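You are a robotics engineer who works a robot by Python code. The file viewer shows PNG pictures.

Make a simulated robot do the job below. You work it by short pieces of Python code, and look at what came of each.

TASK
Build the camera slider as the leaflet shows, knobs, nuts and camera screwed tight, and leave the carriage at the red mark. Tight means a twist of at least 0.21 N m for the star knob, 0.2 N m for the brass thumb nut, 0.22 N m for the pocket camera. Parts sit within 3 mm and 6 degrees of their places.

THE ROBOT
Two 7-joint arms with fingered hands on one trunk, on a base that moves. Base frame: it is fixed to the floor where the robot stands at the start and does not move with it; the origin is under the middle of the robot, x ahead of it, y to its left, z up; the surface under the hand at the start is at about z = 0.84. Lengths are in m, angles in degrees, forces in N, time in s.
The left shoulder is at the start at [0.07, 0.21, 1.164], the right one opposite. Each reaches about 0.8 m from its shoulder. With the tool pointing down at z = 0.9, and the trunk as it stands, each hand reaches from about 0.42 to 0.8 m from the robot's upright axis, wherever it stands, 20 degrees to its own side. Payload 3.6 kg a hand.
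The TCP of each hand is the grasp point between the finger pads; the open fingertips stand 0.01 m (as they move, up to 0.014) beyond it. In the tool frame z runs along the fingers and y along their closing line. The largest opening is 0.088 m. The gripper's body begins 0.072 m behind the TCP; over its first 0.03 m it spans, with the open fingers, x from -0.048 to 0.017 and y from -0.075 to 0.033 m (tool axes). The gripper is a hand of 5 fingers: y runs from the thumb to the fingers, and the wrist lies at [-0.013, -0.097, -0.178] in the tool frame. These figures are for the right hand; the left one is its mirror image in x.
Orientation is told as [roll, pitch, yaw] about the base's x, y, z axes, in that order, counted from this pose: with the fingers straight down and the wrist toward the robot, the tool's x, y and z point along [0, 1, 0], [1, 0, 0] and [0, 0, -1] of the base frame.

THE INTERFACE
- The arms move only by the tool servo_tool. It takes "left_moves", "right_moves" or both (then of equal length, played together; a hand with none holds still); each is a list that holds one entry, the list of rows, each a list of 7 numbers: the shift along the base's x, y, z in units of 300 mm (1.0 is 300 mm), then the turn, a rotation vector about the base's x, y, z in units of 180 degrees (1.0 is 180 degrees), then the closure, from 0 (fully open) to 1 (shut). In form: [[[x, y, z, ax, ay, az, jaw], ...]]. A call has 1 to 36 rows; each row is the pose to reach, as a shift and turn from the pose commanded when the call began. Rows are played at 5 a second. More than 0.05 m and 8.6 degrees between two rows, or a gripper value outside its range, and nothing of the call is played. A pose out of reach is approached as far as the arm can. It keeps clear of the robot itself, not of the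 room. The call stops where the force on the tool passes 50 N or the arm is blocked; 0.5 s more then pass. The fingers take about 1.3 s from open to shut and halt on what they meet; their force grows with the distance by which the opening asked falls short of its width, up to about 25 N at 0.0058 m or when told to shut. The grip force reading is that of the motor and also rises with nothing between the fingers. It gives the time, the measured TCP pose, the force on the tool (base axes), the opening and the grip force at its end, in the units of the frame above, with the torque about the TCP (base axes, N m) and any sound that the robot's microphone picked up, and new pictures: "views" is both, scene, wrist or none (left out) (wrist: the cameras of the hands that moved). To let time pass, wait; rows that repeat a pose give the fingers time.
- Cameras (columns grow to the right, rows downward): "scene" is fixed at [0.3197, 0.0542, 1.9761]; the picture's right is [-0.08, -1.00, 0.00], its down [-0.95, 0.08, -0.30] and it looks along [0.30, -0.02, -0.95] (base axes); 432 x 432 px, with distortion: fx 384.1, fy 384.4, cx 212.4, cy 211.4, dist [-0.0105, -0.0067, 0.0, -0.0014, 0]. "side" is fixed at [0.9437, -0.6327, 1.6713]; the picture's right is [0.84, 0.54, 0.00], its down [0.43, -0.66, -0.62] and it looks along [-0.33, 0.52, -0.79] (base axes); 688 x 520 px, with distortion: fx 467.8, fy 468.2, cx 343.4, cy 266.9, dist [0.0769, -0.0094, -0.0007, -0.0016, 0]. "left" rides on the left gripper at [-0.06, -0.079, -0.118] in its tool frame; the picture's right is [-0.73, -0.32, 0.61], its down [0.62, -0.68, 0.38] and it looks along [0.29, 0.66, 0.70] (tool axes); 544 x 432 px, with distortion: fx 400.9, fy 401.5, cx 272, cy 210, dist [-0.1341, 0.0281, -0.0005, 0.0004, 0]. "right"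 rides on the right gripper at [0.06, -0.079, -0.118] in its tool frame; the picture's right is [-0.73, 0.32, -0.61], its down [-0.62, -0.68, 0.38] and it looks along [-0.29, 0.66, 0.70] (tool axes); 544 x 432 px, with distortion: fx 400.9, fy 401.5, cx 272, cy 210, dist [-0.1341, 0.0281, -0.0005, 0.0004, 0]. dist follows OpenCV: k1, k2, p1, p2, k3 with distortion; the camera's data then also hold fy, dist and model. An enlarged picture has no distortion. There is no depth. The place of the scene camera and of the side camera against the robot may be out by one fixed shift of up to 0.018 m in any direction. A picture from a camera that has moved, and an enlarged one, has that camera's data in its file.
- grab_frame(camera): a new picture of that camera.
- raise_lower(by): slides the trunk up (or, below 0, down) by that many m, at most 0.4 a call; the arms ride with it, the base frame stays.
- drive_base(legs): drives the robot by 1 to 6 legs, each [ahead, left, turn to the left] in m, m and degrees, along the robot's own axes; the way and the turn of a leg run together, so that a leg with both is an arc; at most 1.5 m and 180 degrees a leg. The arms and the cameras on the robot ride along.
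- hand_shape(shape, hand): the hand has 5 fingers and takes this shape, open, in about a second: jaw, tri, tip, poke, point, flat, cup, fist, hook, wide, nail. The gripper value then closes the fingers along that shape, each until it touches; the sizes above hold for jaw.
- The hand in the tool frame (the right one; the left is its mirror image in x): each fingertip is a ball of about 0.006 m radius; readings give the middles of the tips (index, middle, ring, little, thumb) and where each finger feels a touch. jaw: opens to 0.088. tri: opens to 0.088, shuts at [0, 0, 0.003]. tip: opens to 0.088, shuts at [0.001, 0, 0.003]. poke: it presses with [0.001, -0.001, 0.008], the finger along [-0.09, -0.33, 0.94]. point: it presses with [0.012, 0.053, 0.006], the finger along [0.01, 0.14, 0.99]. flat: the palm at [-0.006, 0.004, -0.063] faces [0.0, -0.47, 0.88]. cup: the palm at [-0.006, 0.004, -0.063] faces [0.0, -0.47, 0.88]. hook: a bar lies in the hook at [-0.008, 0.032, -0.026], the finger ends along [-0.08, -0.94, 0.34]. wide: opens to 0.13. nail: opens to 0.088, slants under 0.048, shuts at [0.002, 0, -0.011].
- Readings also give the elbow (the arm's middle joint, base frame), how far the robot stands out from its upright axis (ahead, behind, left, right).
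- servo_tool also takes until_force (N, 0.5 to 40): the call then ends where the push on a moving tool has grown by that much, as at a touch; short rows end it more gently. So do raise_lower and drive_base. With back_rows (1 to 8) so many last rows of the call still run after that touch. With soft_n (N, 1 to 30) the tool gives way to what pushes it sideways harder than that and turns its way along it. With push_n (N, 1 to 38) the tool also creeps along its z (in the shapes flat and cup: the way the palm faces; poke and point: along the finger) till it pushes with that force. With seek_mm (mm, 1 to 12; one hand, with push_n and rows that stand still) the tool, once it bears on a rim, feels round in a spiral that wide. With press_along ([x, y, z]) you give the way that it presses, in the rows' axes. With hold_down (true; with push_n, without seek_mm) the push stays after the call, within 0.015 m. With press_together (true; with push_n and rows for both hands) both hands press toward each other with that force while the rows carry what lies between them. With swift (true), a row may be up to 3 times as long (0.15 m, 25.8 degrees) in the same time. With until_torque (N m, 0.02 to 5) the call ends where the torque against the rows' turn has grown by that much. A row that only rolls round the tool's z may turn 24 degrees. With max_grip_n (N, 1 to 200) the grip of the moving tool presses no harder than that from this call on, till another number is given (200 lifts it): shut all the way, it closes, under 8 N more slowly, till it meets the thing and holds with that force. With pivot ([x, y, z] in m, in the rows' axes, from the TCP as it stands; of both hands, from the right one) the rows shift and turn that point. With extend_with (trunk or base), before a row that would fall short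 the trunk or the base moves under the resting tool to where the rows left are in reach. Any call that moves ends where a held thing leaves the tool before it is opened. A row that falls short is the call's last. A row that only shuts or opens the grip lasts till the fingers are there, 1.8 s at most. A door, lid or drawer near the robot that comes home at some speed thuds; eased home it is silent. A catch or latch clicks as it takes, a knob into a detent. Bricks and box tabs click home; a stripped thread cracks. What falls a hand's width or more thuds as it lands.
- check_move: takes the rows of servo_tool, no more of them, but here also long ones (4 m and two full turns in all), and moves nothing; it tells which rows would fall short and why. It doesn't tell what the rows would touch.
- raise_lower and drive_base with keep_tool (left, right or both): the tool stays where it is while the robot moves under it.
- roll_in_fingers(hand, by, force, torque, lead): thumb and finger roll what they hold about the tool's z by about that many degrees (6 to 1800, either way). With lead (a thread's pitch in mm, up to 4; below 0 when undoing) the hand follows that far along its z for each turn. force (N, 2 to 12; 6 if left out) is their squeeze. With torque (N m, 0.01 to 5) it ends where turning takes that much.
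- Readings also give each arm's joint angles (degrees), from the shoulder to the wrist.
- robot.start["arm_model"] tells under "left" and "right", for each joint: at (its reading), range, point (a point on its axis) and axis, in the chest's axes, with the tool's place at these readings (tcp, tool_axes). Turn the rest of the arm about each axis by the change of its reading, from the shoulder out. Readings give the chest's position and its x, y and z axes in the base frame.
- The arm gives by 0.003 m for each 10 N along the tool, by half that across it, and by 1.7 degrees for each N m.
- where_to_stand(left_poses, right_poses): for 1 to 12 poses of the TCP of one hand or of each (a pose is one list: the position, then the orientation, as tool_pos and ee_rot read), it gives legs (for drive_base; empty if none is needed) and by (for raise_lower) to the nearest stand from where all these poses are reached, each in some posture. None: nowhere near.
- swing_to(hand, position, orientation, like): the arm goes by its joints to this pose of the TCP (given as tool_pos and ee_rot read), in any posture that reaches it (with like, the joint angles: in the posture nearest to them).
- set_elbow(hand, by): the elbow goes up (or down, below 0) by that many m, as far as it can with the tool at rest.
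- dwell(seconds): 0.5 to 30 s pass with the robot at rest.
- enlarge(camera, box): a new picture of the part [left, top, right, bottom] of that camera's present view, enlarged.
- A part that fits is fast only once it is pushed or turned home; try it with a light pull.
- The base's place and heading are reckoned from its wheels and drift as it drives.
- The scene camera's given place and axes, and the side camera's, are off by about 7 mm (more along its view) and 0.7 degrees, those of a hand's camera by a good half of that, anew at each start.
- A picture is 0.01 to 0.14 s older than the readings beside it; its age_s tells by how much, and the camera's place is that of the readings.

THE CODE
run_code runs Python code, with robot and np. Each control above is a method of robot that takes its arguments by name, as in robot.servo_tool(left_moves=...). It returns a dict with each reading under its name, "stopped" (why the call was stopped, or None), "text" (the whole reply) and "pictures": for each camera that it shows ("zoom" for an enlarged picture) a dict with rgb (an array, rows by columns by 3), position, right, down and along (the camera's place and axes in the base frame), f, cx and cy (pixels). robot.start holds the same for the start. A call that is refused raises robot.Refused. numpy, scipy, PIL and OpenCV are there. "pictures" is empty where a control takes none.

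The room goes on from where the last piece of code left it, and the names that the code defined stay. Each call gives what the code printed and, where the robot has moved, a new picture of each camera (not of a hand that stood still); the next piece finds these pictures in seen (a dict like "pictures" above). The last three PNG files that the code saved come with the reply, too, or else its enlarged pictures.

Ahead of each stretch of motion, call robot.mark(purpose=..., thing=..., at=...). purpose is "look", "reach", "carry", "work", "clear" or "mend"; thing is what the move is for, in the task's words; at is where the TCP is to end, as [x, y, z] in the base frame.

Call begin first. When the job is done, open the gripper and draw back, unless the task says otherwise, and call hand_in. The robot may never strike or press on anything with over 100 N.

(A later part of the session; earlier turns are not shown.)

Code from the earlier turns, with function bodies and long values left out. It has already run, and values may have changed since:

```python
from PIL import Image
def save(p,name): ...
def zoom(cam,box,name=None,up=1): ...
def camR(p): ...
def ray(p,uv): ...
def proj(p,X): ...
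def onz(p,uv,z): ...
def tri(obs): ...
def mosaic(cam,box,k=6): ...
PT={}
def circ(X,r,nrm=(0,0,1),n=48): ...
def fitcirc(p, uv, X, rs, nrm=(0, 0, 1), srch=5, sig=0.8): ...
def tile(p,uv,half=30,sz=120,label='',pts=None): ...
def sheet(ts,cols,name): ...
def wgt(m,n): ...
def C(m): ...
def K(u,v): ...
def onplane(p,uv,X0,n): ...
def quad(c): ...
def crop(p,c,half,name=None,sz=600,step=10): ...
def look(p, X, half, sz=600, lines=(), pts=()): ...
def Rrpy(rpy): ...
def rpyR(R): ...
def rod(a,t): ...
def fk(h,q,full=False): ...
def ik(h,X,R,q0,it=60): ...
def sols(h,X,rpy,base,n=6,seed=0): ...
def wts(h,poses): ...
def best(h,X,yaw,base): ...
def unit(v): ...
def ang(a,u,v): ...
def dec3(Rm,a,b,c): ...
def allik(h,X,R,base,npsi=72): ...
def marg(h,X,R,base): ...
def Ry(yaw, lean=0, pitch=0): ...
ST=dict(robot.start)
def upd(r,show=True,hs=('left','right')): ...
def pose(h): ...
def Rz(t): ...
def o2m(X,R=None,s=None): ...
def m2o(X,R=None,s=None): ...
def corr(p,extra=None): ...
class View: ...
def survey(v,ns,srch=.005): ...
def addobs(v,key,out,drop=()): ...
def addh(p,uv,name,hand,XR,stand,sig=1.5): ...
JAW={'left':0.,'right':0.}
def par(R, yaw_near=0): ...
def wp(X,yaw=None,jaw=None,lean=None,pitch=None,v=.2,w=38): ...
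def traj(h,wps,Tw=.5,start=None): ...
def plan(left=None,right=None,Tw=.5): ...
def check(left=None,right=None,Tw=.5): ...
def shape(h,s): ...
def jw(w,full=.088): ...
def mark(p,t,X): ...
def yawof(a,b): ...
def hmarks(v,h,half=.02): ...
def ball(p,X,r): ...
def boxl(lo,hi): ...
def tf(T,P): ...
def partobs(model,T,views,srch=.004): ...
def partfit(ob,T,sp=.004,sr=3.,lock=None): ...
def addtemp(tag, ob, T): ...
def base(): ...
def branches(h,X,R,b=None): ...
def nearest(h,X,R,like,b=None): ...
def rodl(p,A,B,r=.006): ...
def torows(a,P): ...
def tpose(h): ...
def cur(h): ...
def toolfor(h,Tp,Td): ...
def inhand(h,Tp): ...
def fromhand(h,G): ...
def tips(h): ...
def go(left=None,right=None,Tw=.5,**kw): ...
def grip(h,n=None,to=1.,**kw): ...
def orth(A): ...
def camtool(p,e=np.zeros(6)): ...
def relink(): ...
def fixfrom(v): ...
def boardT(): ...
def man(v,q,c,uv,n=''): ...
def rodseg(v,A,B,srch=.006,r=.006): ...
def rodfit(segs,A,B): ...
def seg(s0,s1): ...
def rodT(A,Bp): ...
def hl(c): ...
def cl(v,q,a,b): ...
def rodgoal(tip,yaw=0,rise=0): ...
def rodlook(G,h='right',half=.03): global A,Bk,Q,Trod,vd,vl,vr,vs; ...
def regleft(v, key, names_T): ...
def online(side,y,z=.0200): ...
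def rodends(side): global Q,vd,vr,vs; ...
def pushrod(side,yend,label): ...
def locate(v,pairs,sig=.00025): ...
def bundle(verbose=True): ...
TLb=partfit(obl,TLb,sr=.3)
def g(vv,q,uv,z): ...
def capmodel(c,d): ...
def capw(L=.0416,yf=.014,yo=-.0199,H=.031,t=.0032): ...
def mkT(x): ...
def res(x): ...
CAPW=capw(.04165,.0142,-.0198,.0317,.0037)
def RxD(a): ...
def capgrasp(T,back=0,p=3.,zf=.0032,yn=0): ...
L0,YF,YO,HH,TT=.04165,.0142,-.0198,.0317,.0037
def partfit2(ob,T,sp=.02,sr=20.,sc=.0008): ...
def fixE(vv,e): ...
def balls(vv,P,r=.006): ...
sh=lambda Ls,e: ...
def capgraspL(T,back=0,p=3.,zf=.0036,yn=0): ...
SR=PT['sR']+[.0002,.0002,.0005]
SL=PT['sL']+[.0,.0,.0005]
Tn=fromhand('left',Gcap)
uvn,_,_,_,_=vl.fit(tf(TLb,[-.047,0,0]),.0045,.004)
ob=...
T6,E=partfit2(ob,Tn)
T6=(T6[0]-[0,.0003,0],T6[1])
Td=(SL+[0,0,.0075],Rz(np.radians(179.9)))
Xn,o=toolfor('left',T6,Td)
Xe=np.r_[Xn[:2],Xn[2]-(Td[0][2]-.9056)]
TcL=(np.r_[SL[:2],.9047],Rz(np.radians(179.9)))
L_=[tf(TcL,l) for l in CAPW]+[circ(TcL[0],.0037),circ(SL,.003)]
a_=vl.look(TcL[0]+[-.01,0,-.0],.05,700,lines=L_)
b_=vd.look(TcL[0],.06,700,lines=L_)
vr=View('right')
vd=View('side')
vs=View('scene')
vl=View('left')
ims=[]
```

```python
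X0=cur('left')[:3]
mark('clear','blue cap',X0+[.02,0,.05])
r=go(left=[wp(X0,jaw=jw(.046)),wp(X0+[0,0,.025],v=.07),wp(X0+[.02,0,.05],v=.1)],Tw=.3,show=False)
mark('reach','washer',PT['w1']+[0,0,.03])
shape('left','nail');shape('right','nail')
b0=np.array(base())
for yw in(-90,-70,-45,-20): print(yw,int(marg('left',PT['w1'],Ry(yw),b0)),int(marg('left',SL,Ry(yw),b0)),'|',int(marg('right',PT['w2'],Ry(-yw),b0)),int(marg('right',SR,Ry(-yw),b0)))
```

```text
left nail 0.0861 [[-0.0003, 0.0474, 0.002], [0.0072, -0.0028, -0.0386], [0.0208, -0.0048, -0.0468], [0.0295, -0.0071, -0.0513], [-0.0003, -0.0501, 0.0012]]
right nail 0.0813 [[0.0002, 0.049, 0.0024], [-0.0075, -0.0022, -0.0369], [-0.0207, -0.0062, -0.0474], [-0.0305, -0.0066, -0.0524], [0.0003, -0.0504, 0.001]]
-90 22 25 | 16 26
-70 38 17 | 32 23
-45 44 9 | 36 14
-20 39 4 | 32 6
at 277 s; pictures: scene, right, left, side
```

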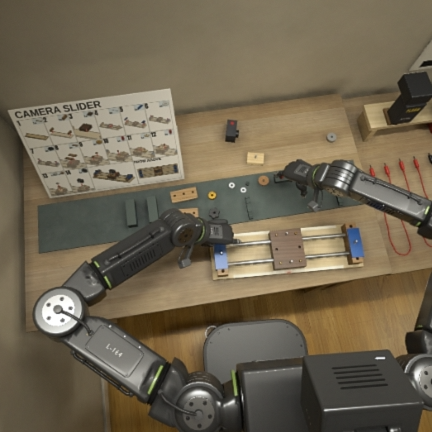

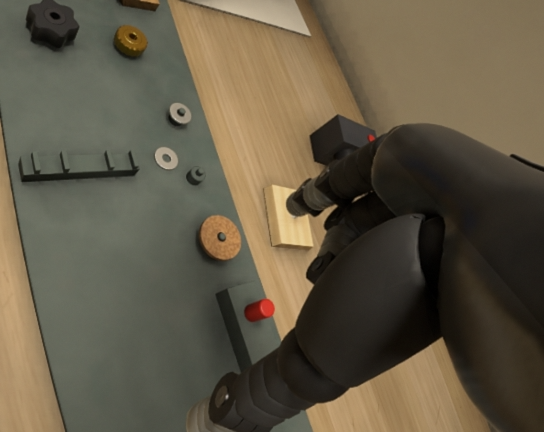

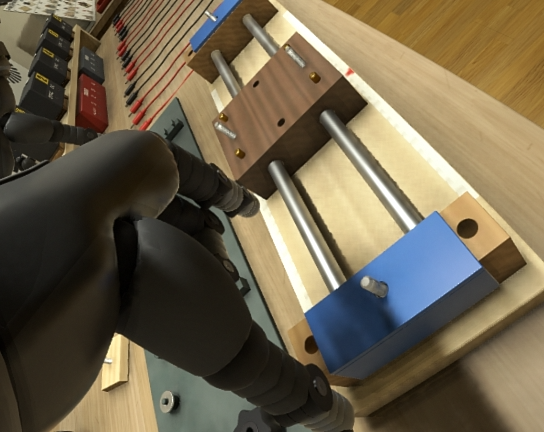

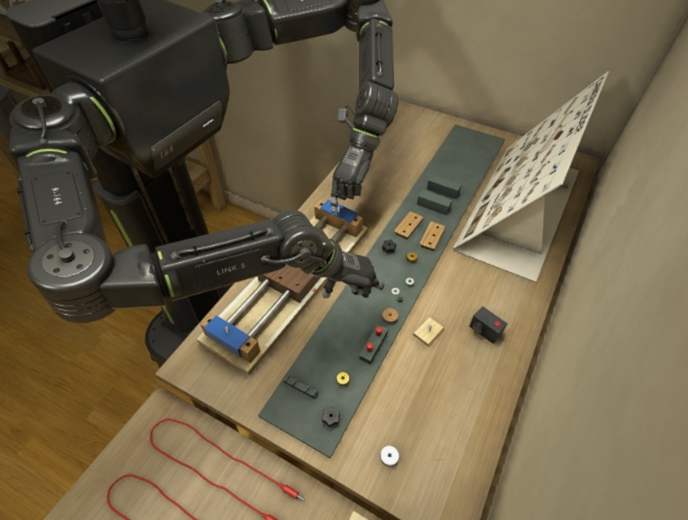

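```python
vl=View('left');vd=View('side');vs=View('scene')
L_=[tf(TcL,l) for l in CAPW]+[circ(SL,.003)]
sa=vl.look(SL-[0,0,.005],.014,350,lines=L_);sb=vd.look(SL-[0,0,.005],.014,350,lines=L_);sc_=vs.look(SL-[0,0,.005],.014,350,lines=L_);sd=vl.look(TcL[0],.06,350,lines=L_)
Image.fromarray(np.vstack([np.hstack([x[k] for x in(sa,sb,sc_,sd)]) for k in('rgb','clean')]).astype(np.uint8)).save('c.png')
Xh=PT['w1']+[0,0,.022]
mark('reach','washer',Xh)
r=go(left=[wp(Xh+[-.03,.008,.035],yaw=-75,lean=0,pitch=0,jaw=jw(.028),v=.15),wp(Xh,v=.08)])
print(ST['left_fingertips'])
vl=View('left');vd=View('side');vr=View('right')
tp=tips('left')[[0,4]];c_=PT['w1']+[0,0,.015]
Image.fromarray(np.hstack([v.look(c_,.035,500,lines=balls(v,tp))['rgb'] for v in(vl,vd,vr)]).astype(np.uint8)).save('a.png')
```

```text
t 280.1 stopped: None
  left [0.7501, -0.0485, 0.8754] [-0.2, 0.2, -74.8] F [-0.4, 0.1, -0.8] T [0.03, 0.0, -0.03] w 0.0285 g 0.1 q [82.3, 23.7, -103.5, 57.9, 124.6, -46.9, -56.8]
   | left joints allow a turn about the tool's z of: [20.0, -30.0]
[[-0.0009, 0.0198, -0.0096], [0.0083, -0.0023, -0.0392], [0.0201, -0.0055, -0.0469], [0.0295, -0.0071, -0.0513], [-0.0007, -0.0203, -0.0125]]
at 280 s; pictures: scene, right, left, side, c.png, a.png
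```

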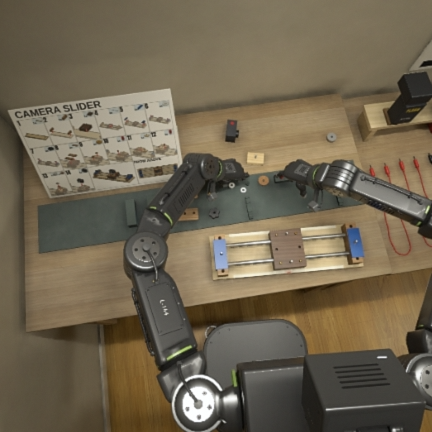

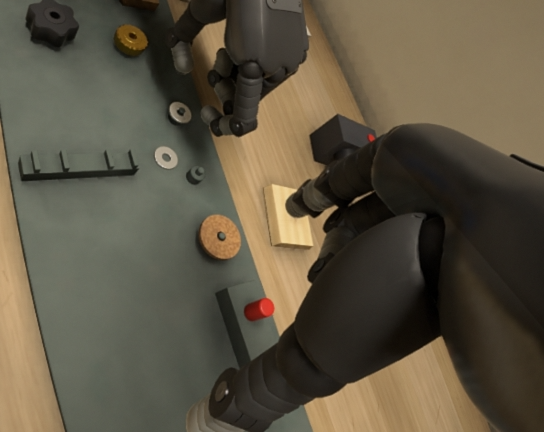

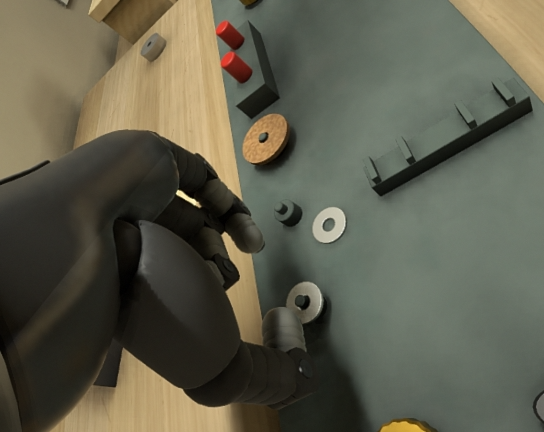

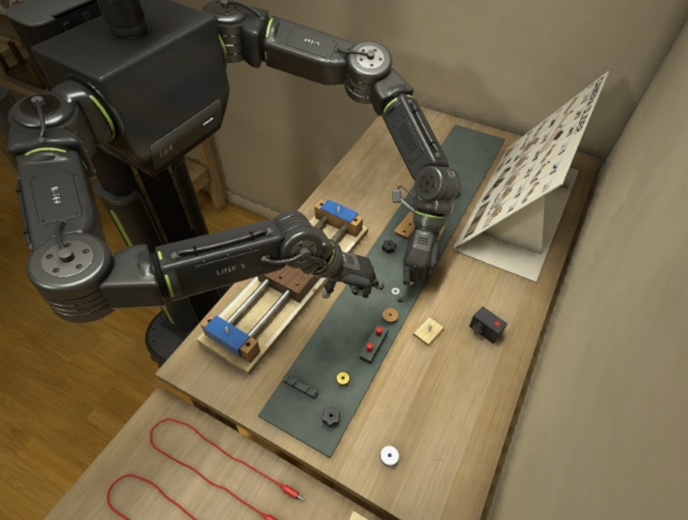

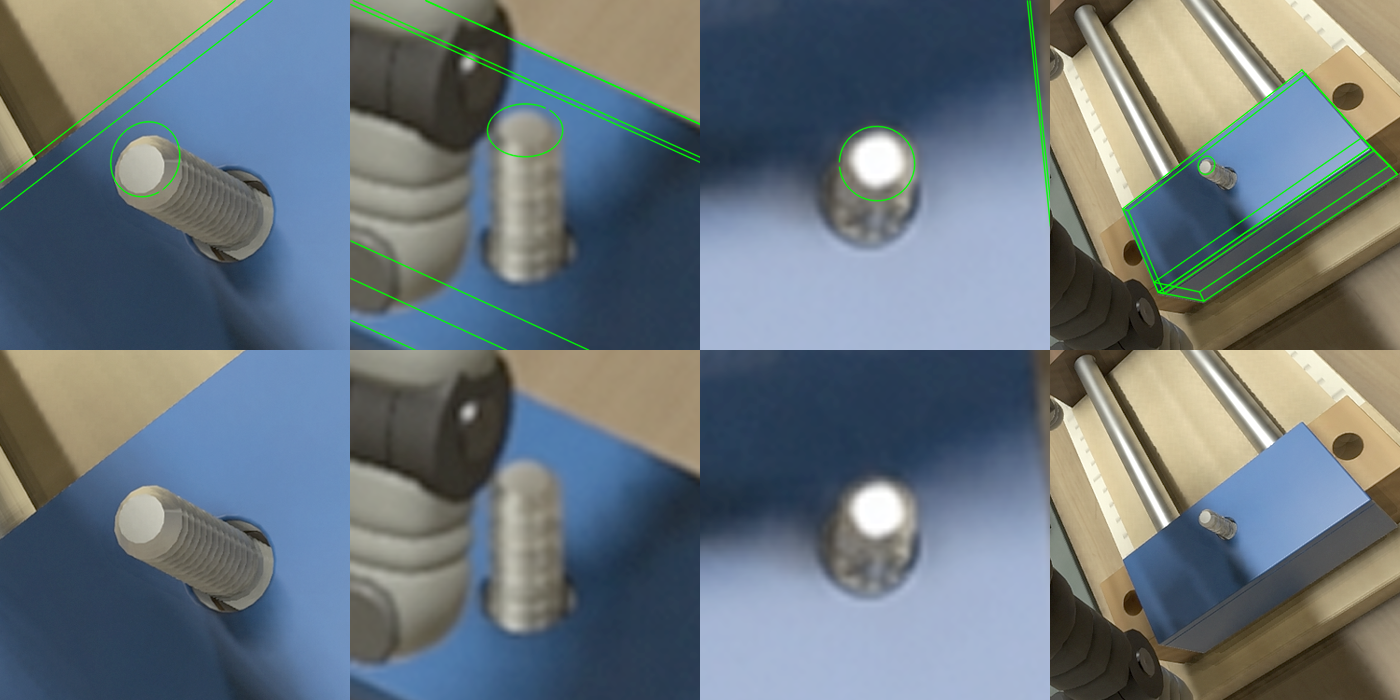

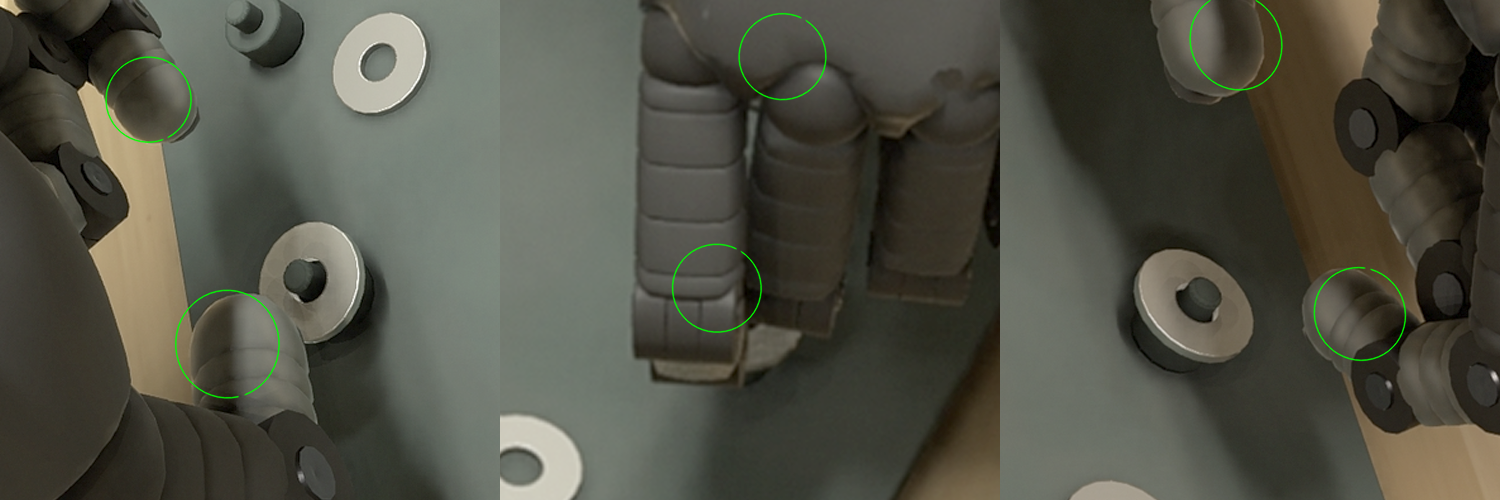

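```python
o1,t1=survey(vl,['w2','cork'],.004);o2_,t2=survey(vr,['w1','w2','cork'],.004)
locate(vr,[(n,o2_[n]) for n in o2_]);locate(vl,[(n,o1[n]) for n in o1])
tp=tips('left')[[0,4]];X,R=tpose('left')
vs=View('scene')
Qs=[[v.look(p-[0,0,.003],.014,375,lines=balls(v,[p])) for v in(vl,vr,vd,vs)] for p in tp]
Image.fromarray(np.vstack([np.hstack([(255*(q['rgb']/255.)**.7) for q in row]) for row in Qs]).astype(np.uint8)).save('a.png')
```

```text
res mm [[0.03, 0.04], [0.12, -0.1], [-0.1, 0.11]]
right true-read [-1.3  1.2 -1.2] true [ 0.699  -0.1993  0.9593]
res mm [[0.03, 0.02], [-0.02, -0.09]]
left true-read [ 1.4 -0.3 -1.1] true [ 0.7515 -0.0488  0.8743]
at 280 s; pictures: a.png
```

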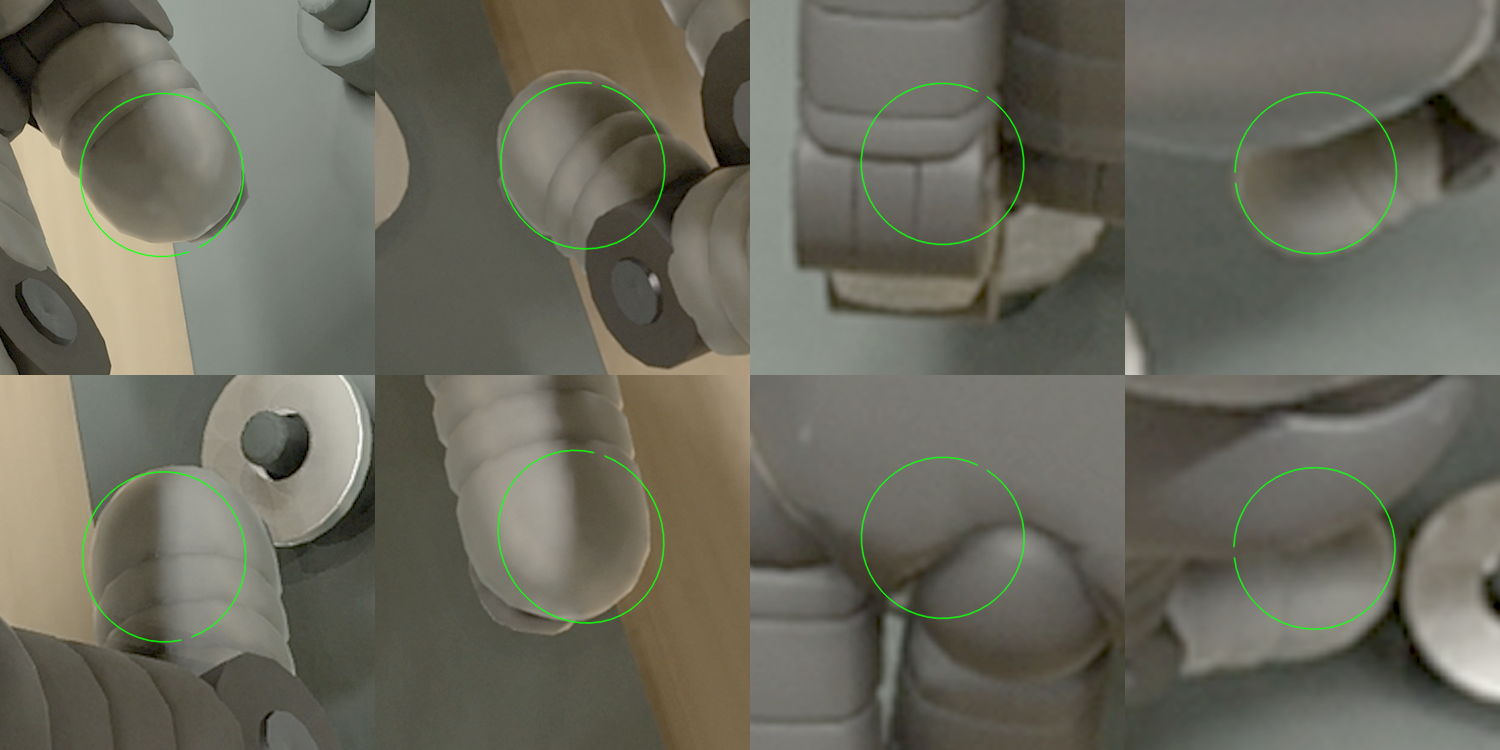

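```python
X,R=tpose('left')
for i,(a,b) in enumerate([((161,167),(202,153)),((175,173),(178,155))]):
    P_,e=tri([(vl.c(),vl.tov(Qs[i][0],a)),(vr.c(),vr.tov(Qs[i][1],b))]);print((R.T@(P_-X)*1e3).round(1),e)
P_,e=tri([(vl.c(),vl.fit(PT['w1'],.009,.002)[0]),(vr.c(),o2_['w1'])]);print('w1',P_,e,PT['w1'])
P_,e=tri([(vl.c(),o1['w2']),(vr.c(),o2_['w2'])]);print('w2',P_,e,PT['w2'])
# empty pedestal
pl=vl.look([.754,-.093,.851],.014,400);pr=vr.look([.754,-.093,.851],.014,400)
Image.fromarray(np.hstack([pl['rgb'],pr['rgb']]).astype(np.uint8)).save('a.png')
```

```text
[ -1.8  19.3 -10.7] [0.08, 0.08]
[ -2.5 -20.8 -12.8] [0.5, 0.5]
w1 [ 0.7525 -0.0475  0.8551] [0.08, 0.08] [ 0.7526 -0.0475  0.8551]
w2 [ 0.7368 -0.0823  0.8471] [0.07, 0.07] [ 0.7368 -0.0823  0.8472]
at 280 s; pictures: a.png
```

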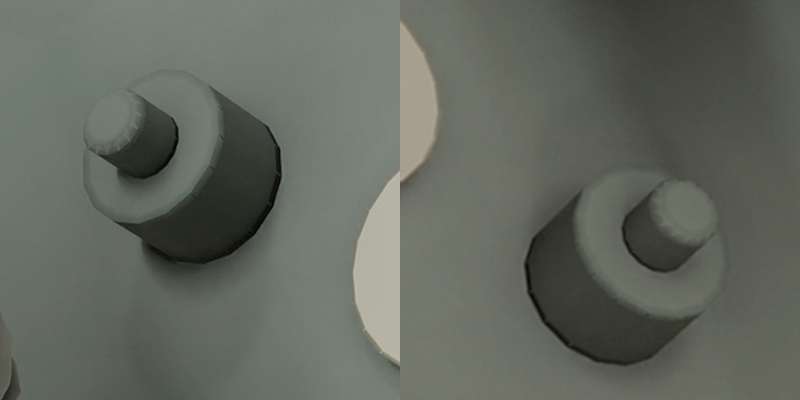

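```python
NAIL={'left':np.array([-.002,-.0007,-.0115]),'right':np.array([.002,-.0007,-.0115])}
Rg=Ry(-75,0,-2.5);Xg=PT['w1']+[0,0,-.0006]-Rg@NAIL['left'];print(Xg)
mark('reach','washer',Xg)
r=go(left=[wp(Xg+[0,0,.012],yaw=-75,lean=0,pitch=-2.5,v=.025),wp(Xg,v=.025)],Tw=.3,until_force=2)
print(ST['left_fingertips'])
vl=View('left');vr=View('right')
o1,t1=survey(vl,['w2','cork'],.004);o2_,t2=survey(vr,['w2','cork'],.004)
locate(vr,[(n,o2_[n]) for n in o2_]);locate(vl,[(n,o1[n]) for n in o1])
tp=tips('left')[[0,4]];print(tp-PT['w1'])
Qs=[v.look(PT['w1'],.03,700,lines=balls(v,tp)) for v in(vl,vr)]
Image.fromarray(np.hstack([(255*(q['rgb']/255.)**.7) for q in Qs]).astype(np.uint8)).save('a.png')
```

```text
[ 0.7548 -0.0481  0.843 ]
t 282.0 stopped: None
  left [0.7559, -0.0491, 0.8458] [0.0, -2.8, -74.7] F [0.2, 0.4, -0.3] T [-0.02, 0.01, 0.0] w 0.0288 g 0.1 q [76.5, 22.5, -99.5, 52.8, 126.0, -46.0, -63.7]
   | left joints allow a turn about the tool's z of: [20.0, -20.0]
[[-0.0009, 0.0198, -0.0096], [0.0083, -0.0023, -0.0392], [0.0201, -0.0055, -0.0469], [0.0295, -0.0071, -0.0513], [-0.0007, -0.0203, -0.0125]]
res mm [[0.1, -0.03], [-0.05, 0.08]]
right true-read [-1.5  1.3 -1.1] true [ 0.6988 -0.1992  0.9595]
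res mm [[0.01, -0.04], [0.01, -0.02]]
left true-read [-1.5  0.4 -1.5] true [ 0.7544 -0.0487  0.8443]
[[ 0.006  -0.0201 -0.0002]
 [-0.0044  0.0188  0.0008]]
at 282 s; pictures: scene, left, side, a.png
```

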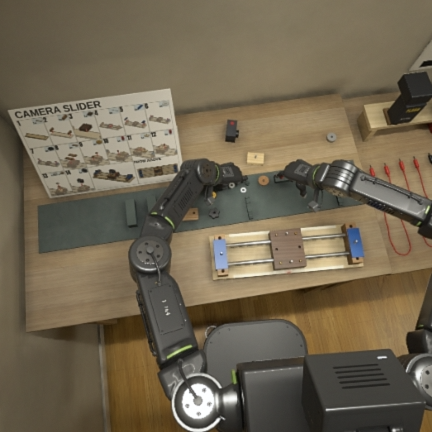

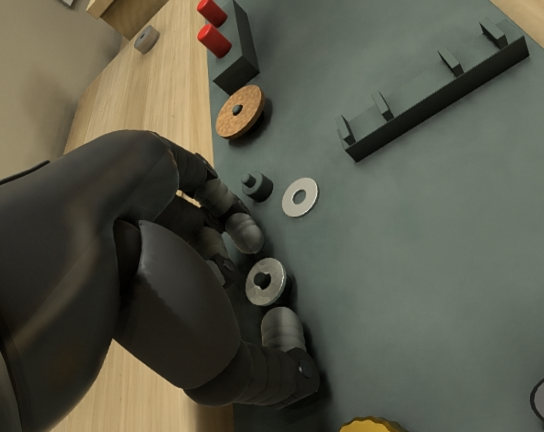

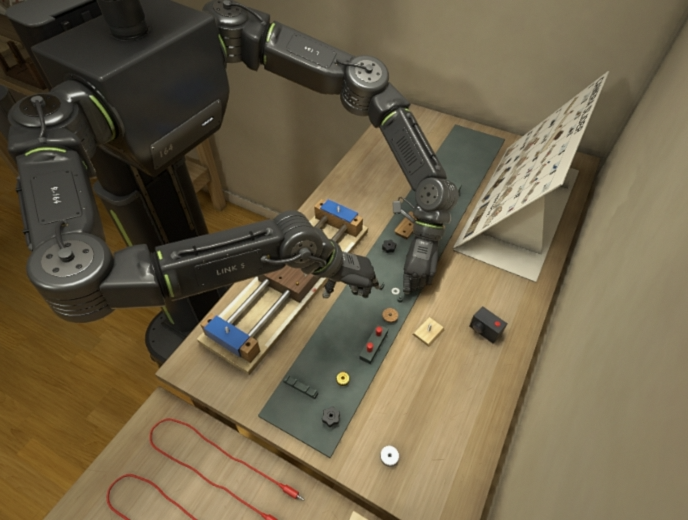

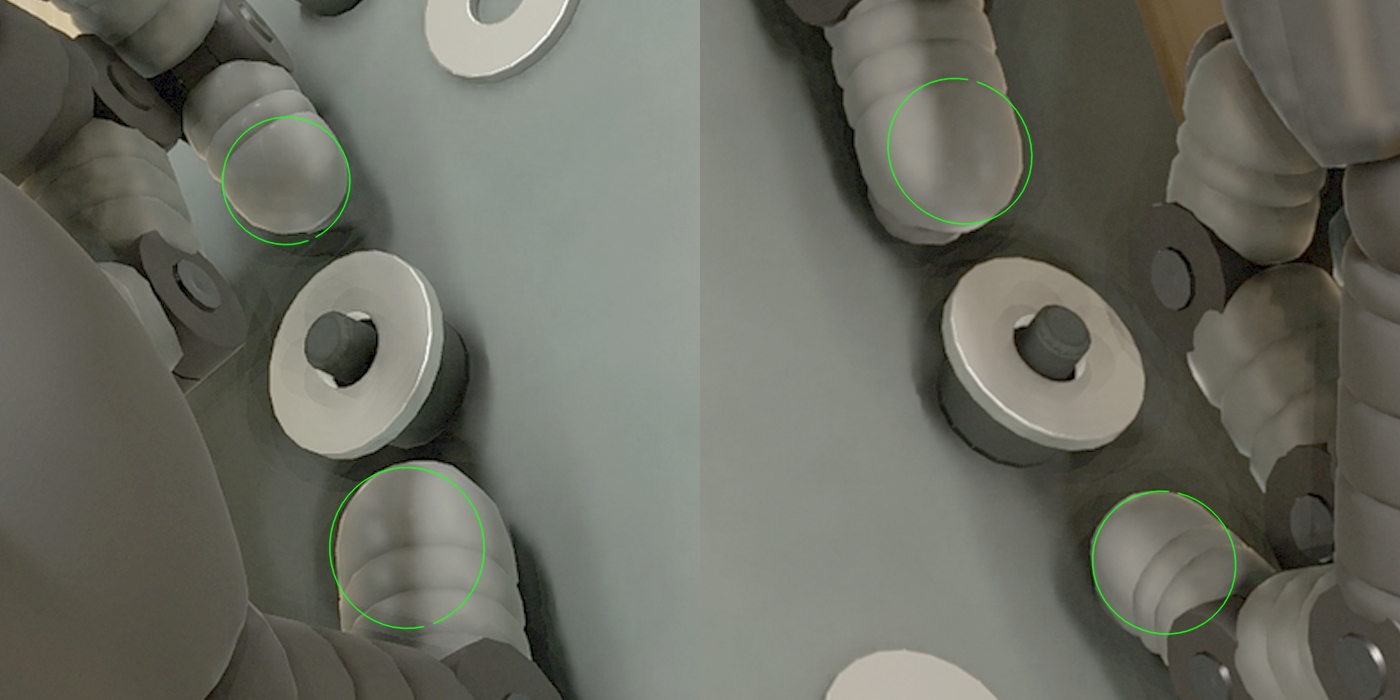

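```python
B_=[]
for a,b in [((287,172),(461,560)),((418,541),(243,152))]:
    P_,e=tri([(vl.c(),vl.tov(Qs[0],a)),(vr.c(),vr.tov(Qs[1],b))]);B_.append(P_);print(((P_-PT['w1']+[0,0,.0008])@Rg*1e3).round(1),e)
P_,e=tri([(vl.c(),vl.fit(PT['w1'],.009,.002)[0]),(vr.c(),vr.fit(PT['w1'],.009,.002)[0])]);print('w1',P_,e)
```

```text
[-0.2 21.  -0.4] [0.02, 0.02]
[ -0.6 -19.4  -2.2] [0.22, 0.22]
w1 [ 0.7525 -0.0474  0.8552] [0.11, 0.11]
at 282 s; pictures: 860_zoom.png
```

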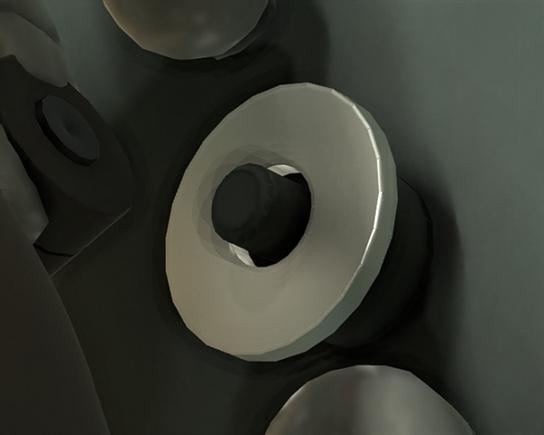

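```python
X0=cur('left')[:3]+[0,0,-.0011]+Rg[:,1]*-.0006+Rg[:,0]*.0003
r=go(left=[wp(X0,v=.01,jaw=jw(.022))],Tw=.2,show=False,max_grip_n=4)
r=grip('left',4)
vl=View('left');vr=View('right')
Qs=[v.look(PT['w1'],.025,700) for v in(vl,vr)]
Image.fromarray(np.hstack([(255*(q['rgb']/255.)**.7) for q in Qs]).astype(np.uint8)).save('a.png')
```

```text
t 285.1 stopped: None
  left [0.755, -0.0482, 0.8424] [0.1, -2.6, -74.9] F [0.7, -1.9, -0.8] T [0.05, 0.0, 0.01] w 0.0112 g 3.9 q [76.3, 22.5, -99.3, 52.6, 126.0, -46.0, -64.0]
   | left_mean force: [0.03, -0.76, 0.05]
   | left_touch: [[-0.0024, 0.0074, -0.0122], -, -, -, [-0.0027, -0.0062, -0.0107]]
   | right_mean force: [-0.03, 0.0, 0.1]
   | left joints allow a turn about the tool's z of: [20.0, -20.0]
   tips [[-0.0028, 0.0116, -0.0113], [0.0071, -0.0012, -0.0461], [0.0211, -0.0054, -0.0517], [0.0308, -0.0063, -0.0574], [-0.0023, -0.0112, -0.0132]]
at 285 s; pictures: scene, left, side, a.png
```

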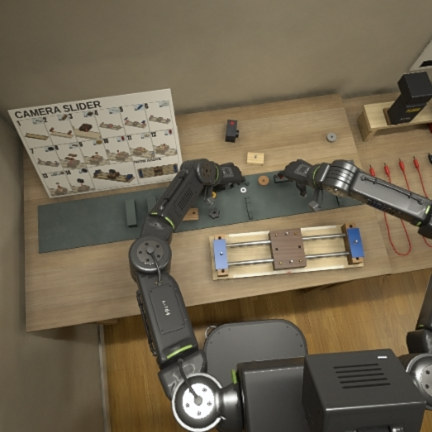

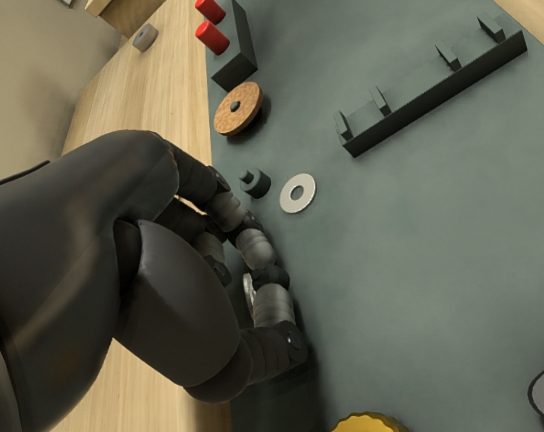

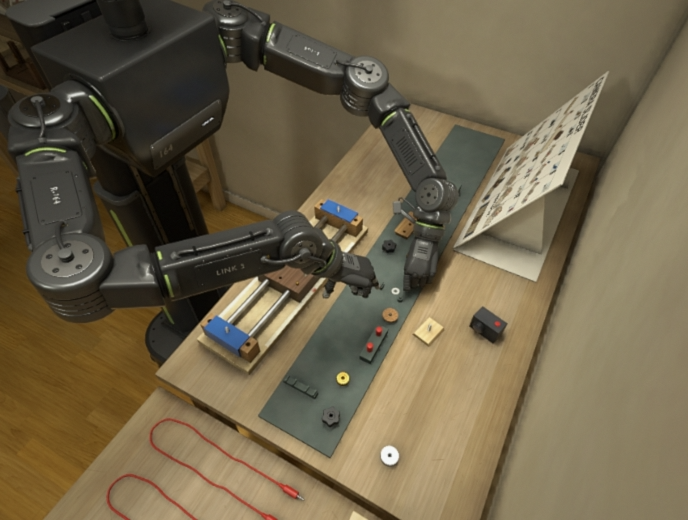

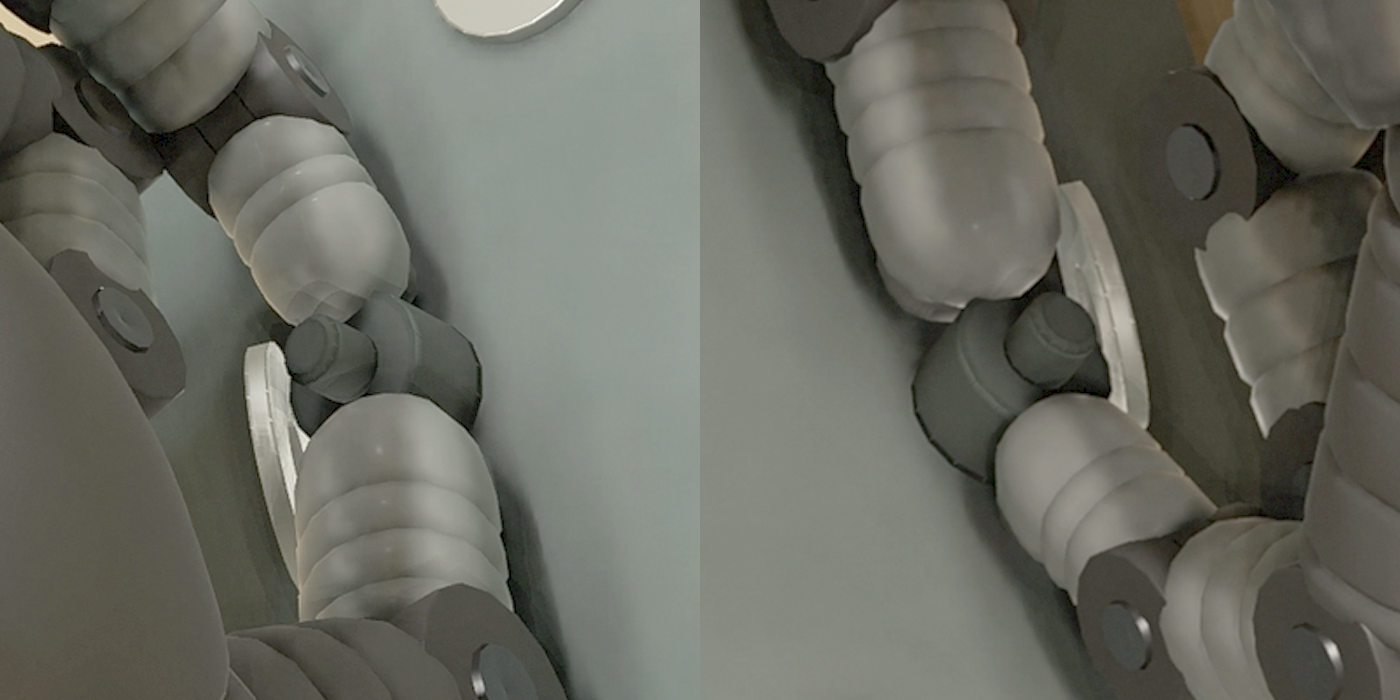

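```python
vd=View('side');vs=View('scene')
o1,t1=survey(vl,['w2','cork'],.004);o2_,t2=survey(vr,['w2','cork'],.004)
locate(vr,[(n,o2_[n]) for n in o2_]);locate(vl,[(n,o1[n]) for n in o1])
c_=PT['w1']+[.008,0,0]
Qs=[v.look(c_,.02,700) for v in(vl,vr,vd,vs)]
G_=lambda q:(255*(q['rgb']/255.)**.7)
Image.fromarray(np.hstack([G_(q) for q in Qs[:2]]).astype(np.uint8)).save('a.png')
Image.fromarray(np.hstack([G_(q) for q in Qs[2:]]).astype(np.uint8)).save('b.png')
```

```text
res mm [[0.12, 0.02], [-0.1, -0.02]]
right true-read [-1.9 -0.2  0.2] true [ 0.6988 -0.1998  0.9599]
res mm [[0.05, -0.01], [0.0, -0.04]]
left true-read [-0.3  0.2 -0. ] true [ 0.7547 -0.048   0.8424]
at 285 s; pictures: a.png, b.png
```

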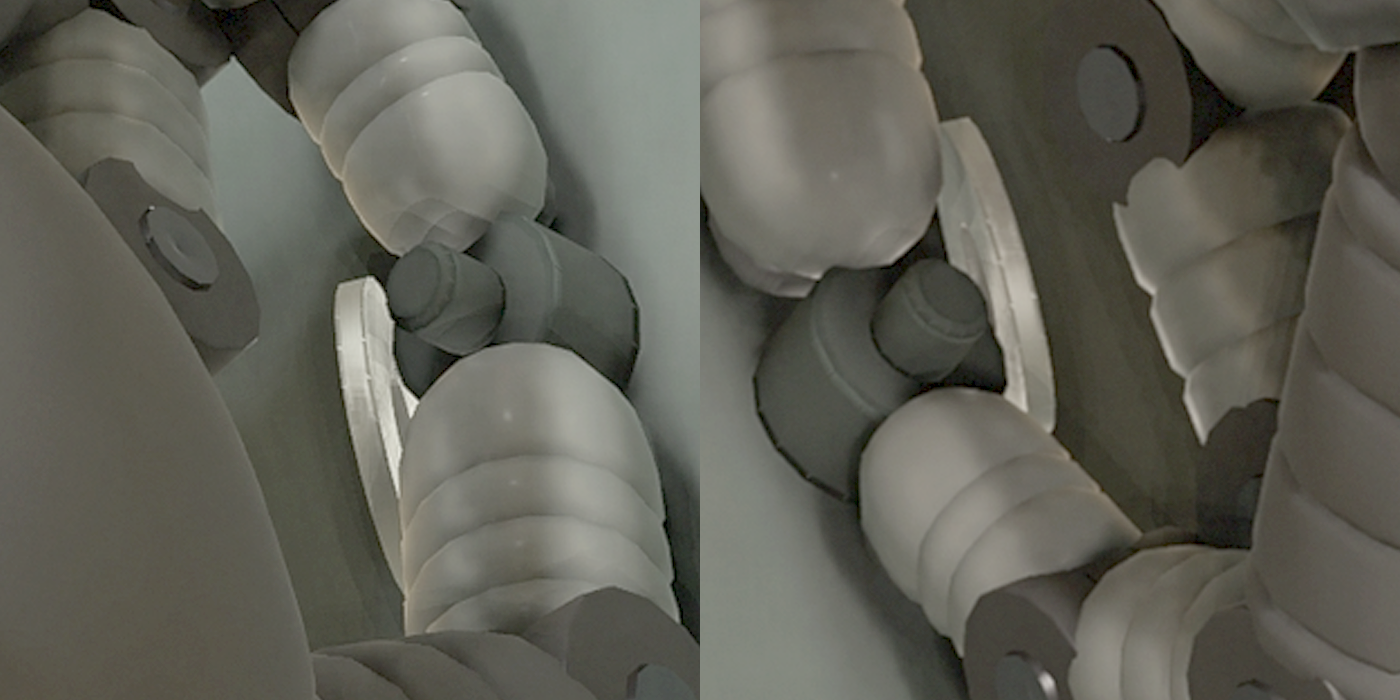

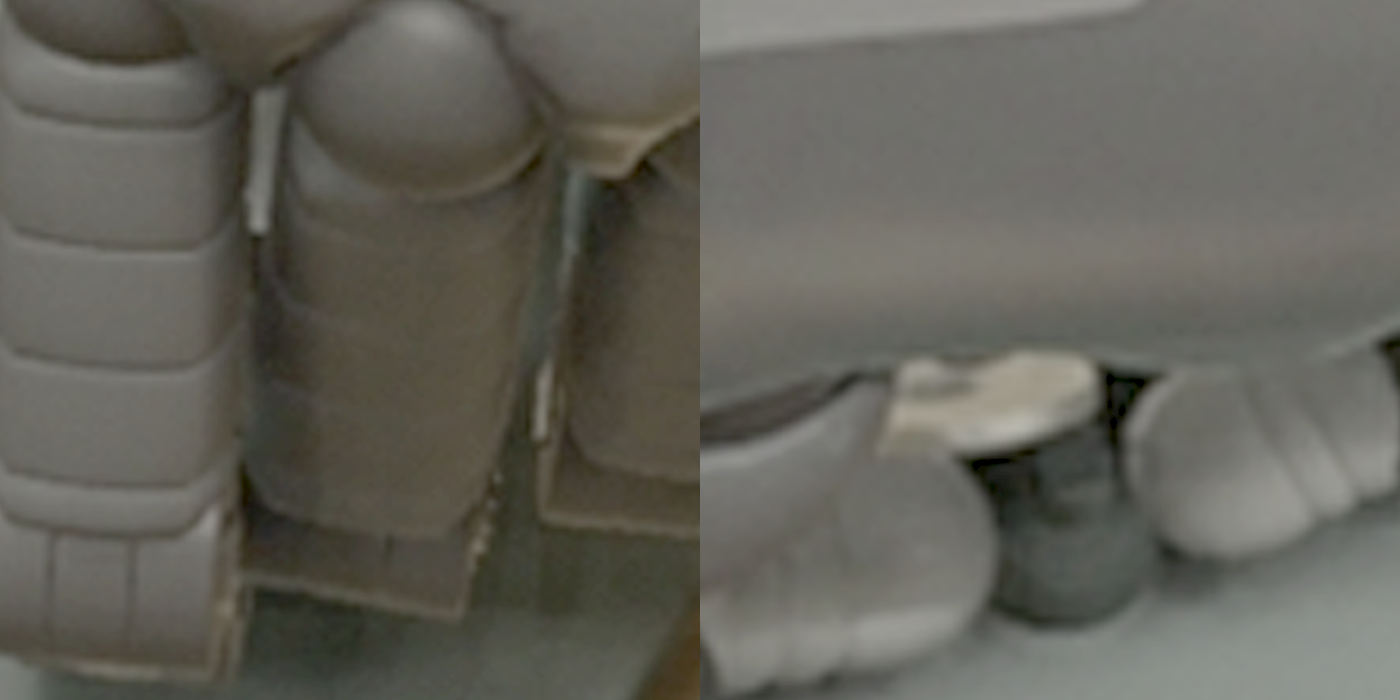

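```python
X0=cur('left')[:3]
mark('mend','washer',X0+[0,0,.02])
JAW['left']=jw(.011)
r=go(left=[wp(X0+[-.001,0,0],v=.001,jaw=jw(.03)),wp(X0+[0,0,.02],v=.03,pitch=0)],Tw=.3)
vl=View('left');vr=View('right');vs=View('scene')
Qs=[v.look(c_,.028,700) for v in(vl,vr)]
Image.fromarray(np.hstack([G_(q) for q in Qs[:2]]).astype(np.uint8)).save('a.png')
```

```text
t 288.4 stopped: None
  left [0.7547, -0.0467, 0.8633] [-0.2, 0.0, -75.0] F [0.2, 0.6, 0.2] T [0.01, 0.01, 0.01] w 0.0292 g 0.1 q [79.9, 22.8, -101.1, 55.0, 123.7, -48.0, -58.9]
   | left joints allow a turn about the tool's z of: [20.0, -30.0]
at 288 s; pictures: scene, left, side, a.png
```

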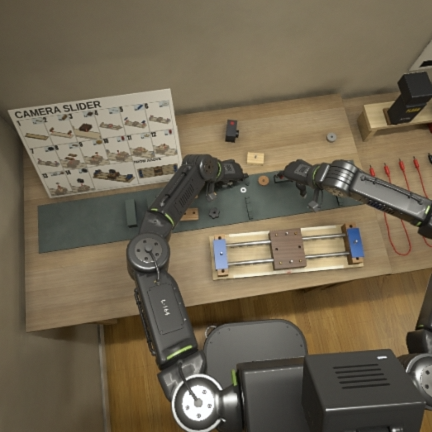

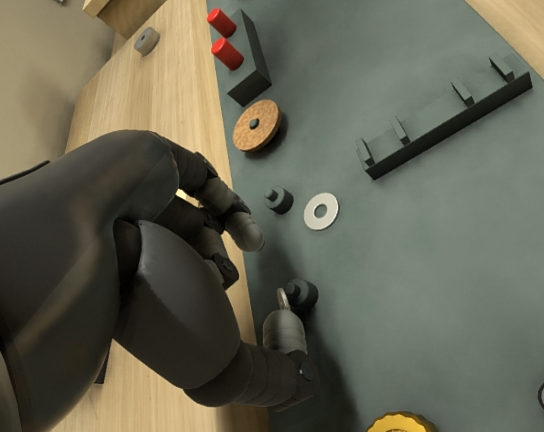

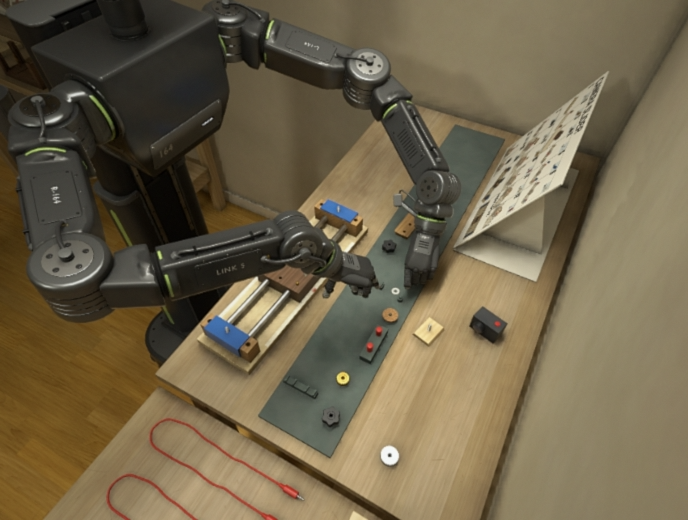

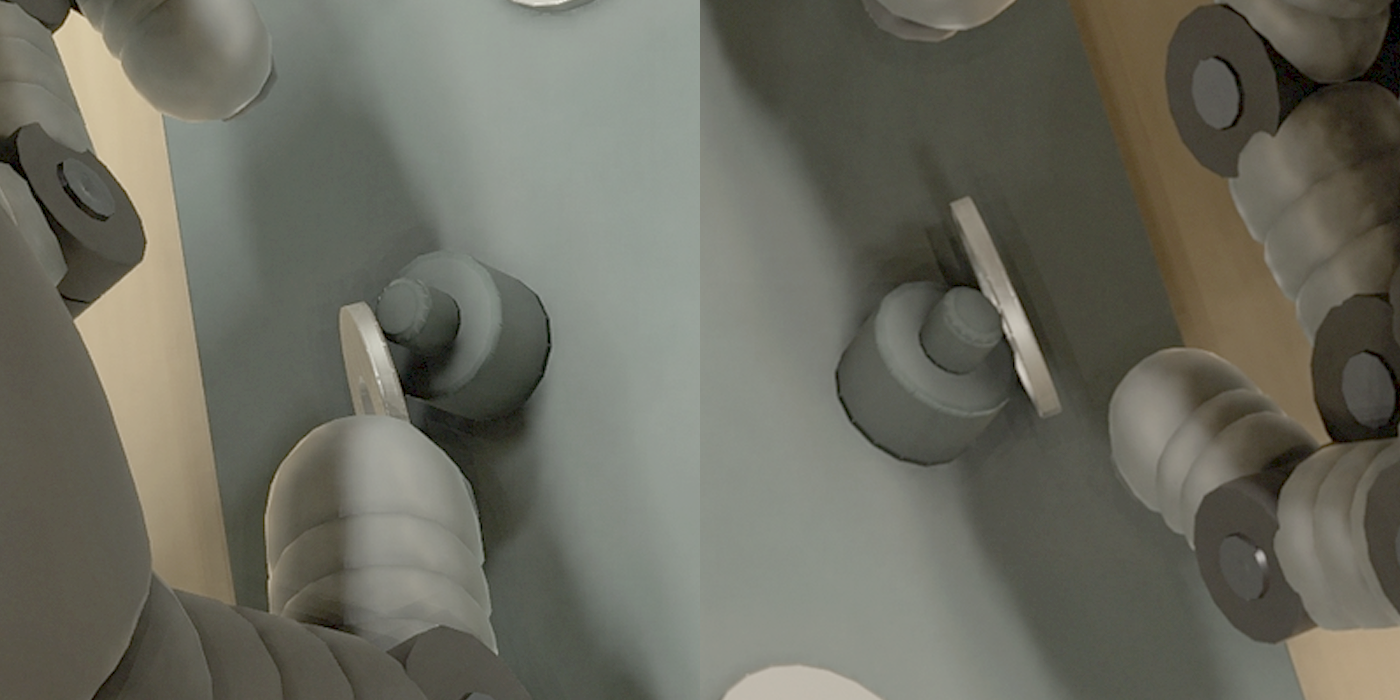

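```python
o1,t1=survey(vl,['w2','cork'],.004);o2_,t2=survey(vr,['w2','cork'],.004)
locate(vr,[(n,o2_[n]) for n in o2_]);locate(vl,[(n,o1[n]) for n in o1])
cr=vr.c();cl_=vl.c()
d1=ray(cr,vr.tov(Qs[1],(261,201)));d2=ray(cr,vr.tov(Qs[1],(350,413)))
d1=d1[1] if isinstance(d1,tuple) else d1;d2=d2[1] if isinstance(d2,tuple) else d2
N_=unit(np.cross(d1,d2));N_*=np.sign(N_[2]);print('normal',N_,'tilt',np.degrees(np.arccos(N_[2])))
zc=.8455+.009*np.sqrt(1-N_[2]**2)+.0008*N_[2]
Cw=onz(cr,vr.tov(Qs[1],(305,307)),zc);print('centre',Cw)
Q2_=[v.look(c_,.028,700,lines=[circ(Cw+N_*s_,.009,N_) for s_ in(-.0008,.0008)]) for v in(vl,vr)]
Image.fromarray(np.hstack([G_(q) for q in Q2_]).astype(np.uint8)).save('a.png')
print('mat edge',onz(cr,vr.tov(Qs[1],(370,0)),.8455),onz(cr,vr.tov(Qs[1],(610,700)),.8455))
for n,(a,b) in {'peg2':((118,120),(283,213))}.items(): print('peg top',onz(cr,vr.tov(Qs[1],(270,315)),.859), tri([(cl_,vl.tov(Qs[0],(402,305))),(cr,vr.tov(Qs[1],(270,315)))]))
```

```text
res mm [[0.08, -0.01], [-0.06, 0.01]]
right true-read [-1.9 -0.2  0.1] true [ 0.6987 -0.1995  0.9599]
res mm [[0.13, -0.04], [-0.09, 0.0]]
left true-read [-0.6 -0.4  0.6] true [ 0.7541 -0.0471  0.8639]
normal [0.7652 0.1234 0.6319] tilt 50.812818795335495
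centre [ 0.7592 -0.0423  0.853 ]
mat edge [ 0.7795 -0.0028  0.8455] [ 0.7844 -0.0722  0.8455]
peg top [ 0.7516 -0.048   0.859 ] (array([ 0.7521, -0.0477,  0.8587]), [0.25, 0.25])
at 288 s; pictures: a.png
```

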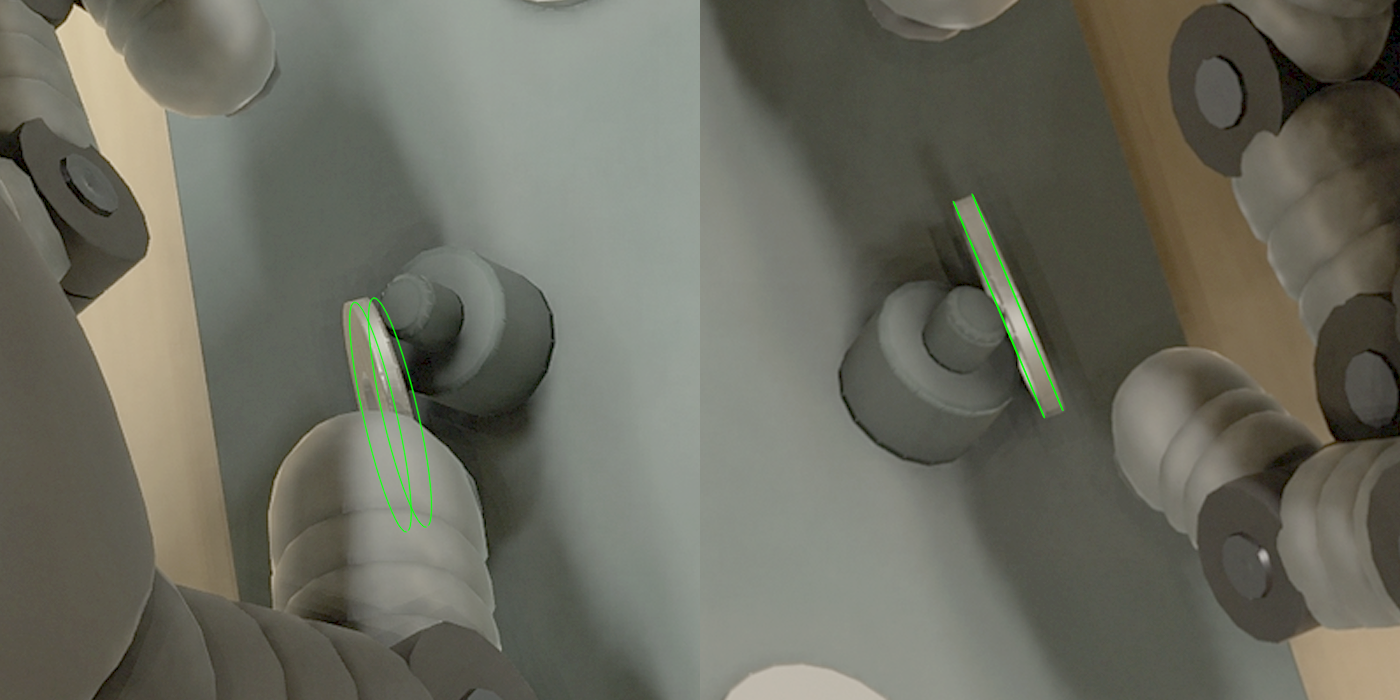

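```python
Rg=Ry(-5);idx=np.array([-.002,.0205,-.0105])
Xs=np.array([.7648,-.063,.8535])-Rg@idx;print(Xs)
W=[wp(Xs+[0,0,.018],yaw=-5,pitch=0,lean=0,v=.05,w=40),wp(Xs,v=.04),wp(Xs+[0,.018,0],v=.015),wp(Xs+[0,.02,.014],v=.03)]
check(left=W)
mark('mend','washer',Xs+[0,.018,0])
r=go(left=W,Tw=.3)
vl=View('left');vr=View('right');vs=View('scene')
c_=np.array([.757,-.035,.848])
Qs=[v.look(c_,.03,700) for v in(vl,vr)]
Image.fromarray(np.hstack([G_(q) for q in Qs[:2]]).astype(np.uint8)).save('a.png')
```

```text
[ 0.7446 -0.0592  0.843 ]
22 rows: every row is in reach
left fingertips at the last pose, as now bent (base frame): [[0.766, -0.043, 0.867], [0.743, -0.033, 0.897], [0.741, -0.018, 0.903], [0.741, -0.008, 0.909], [0.724, -0.039, 0.868]]
t 293.3 stopped: None
  left [0.7453, -0.0391, 0.8564] [0.4, -0.1, -5.0] F [0.7, -0.6, 0.2] T [0.0, 0.0, -0.03] w 0.0292 g 0.1 q [92.5, 23.3, -122.0, 85.1, 51.3, -45.3, 82.7]
   | left joints allow a turn about the tool's z of: [30.0, -80.0]
at 293 s; pictures: scene, left, side, a.png
```

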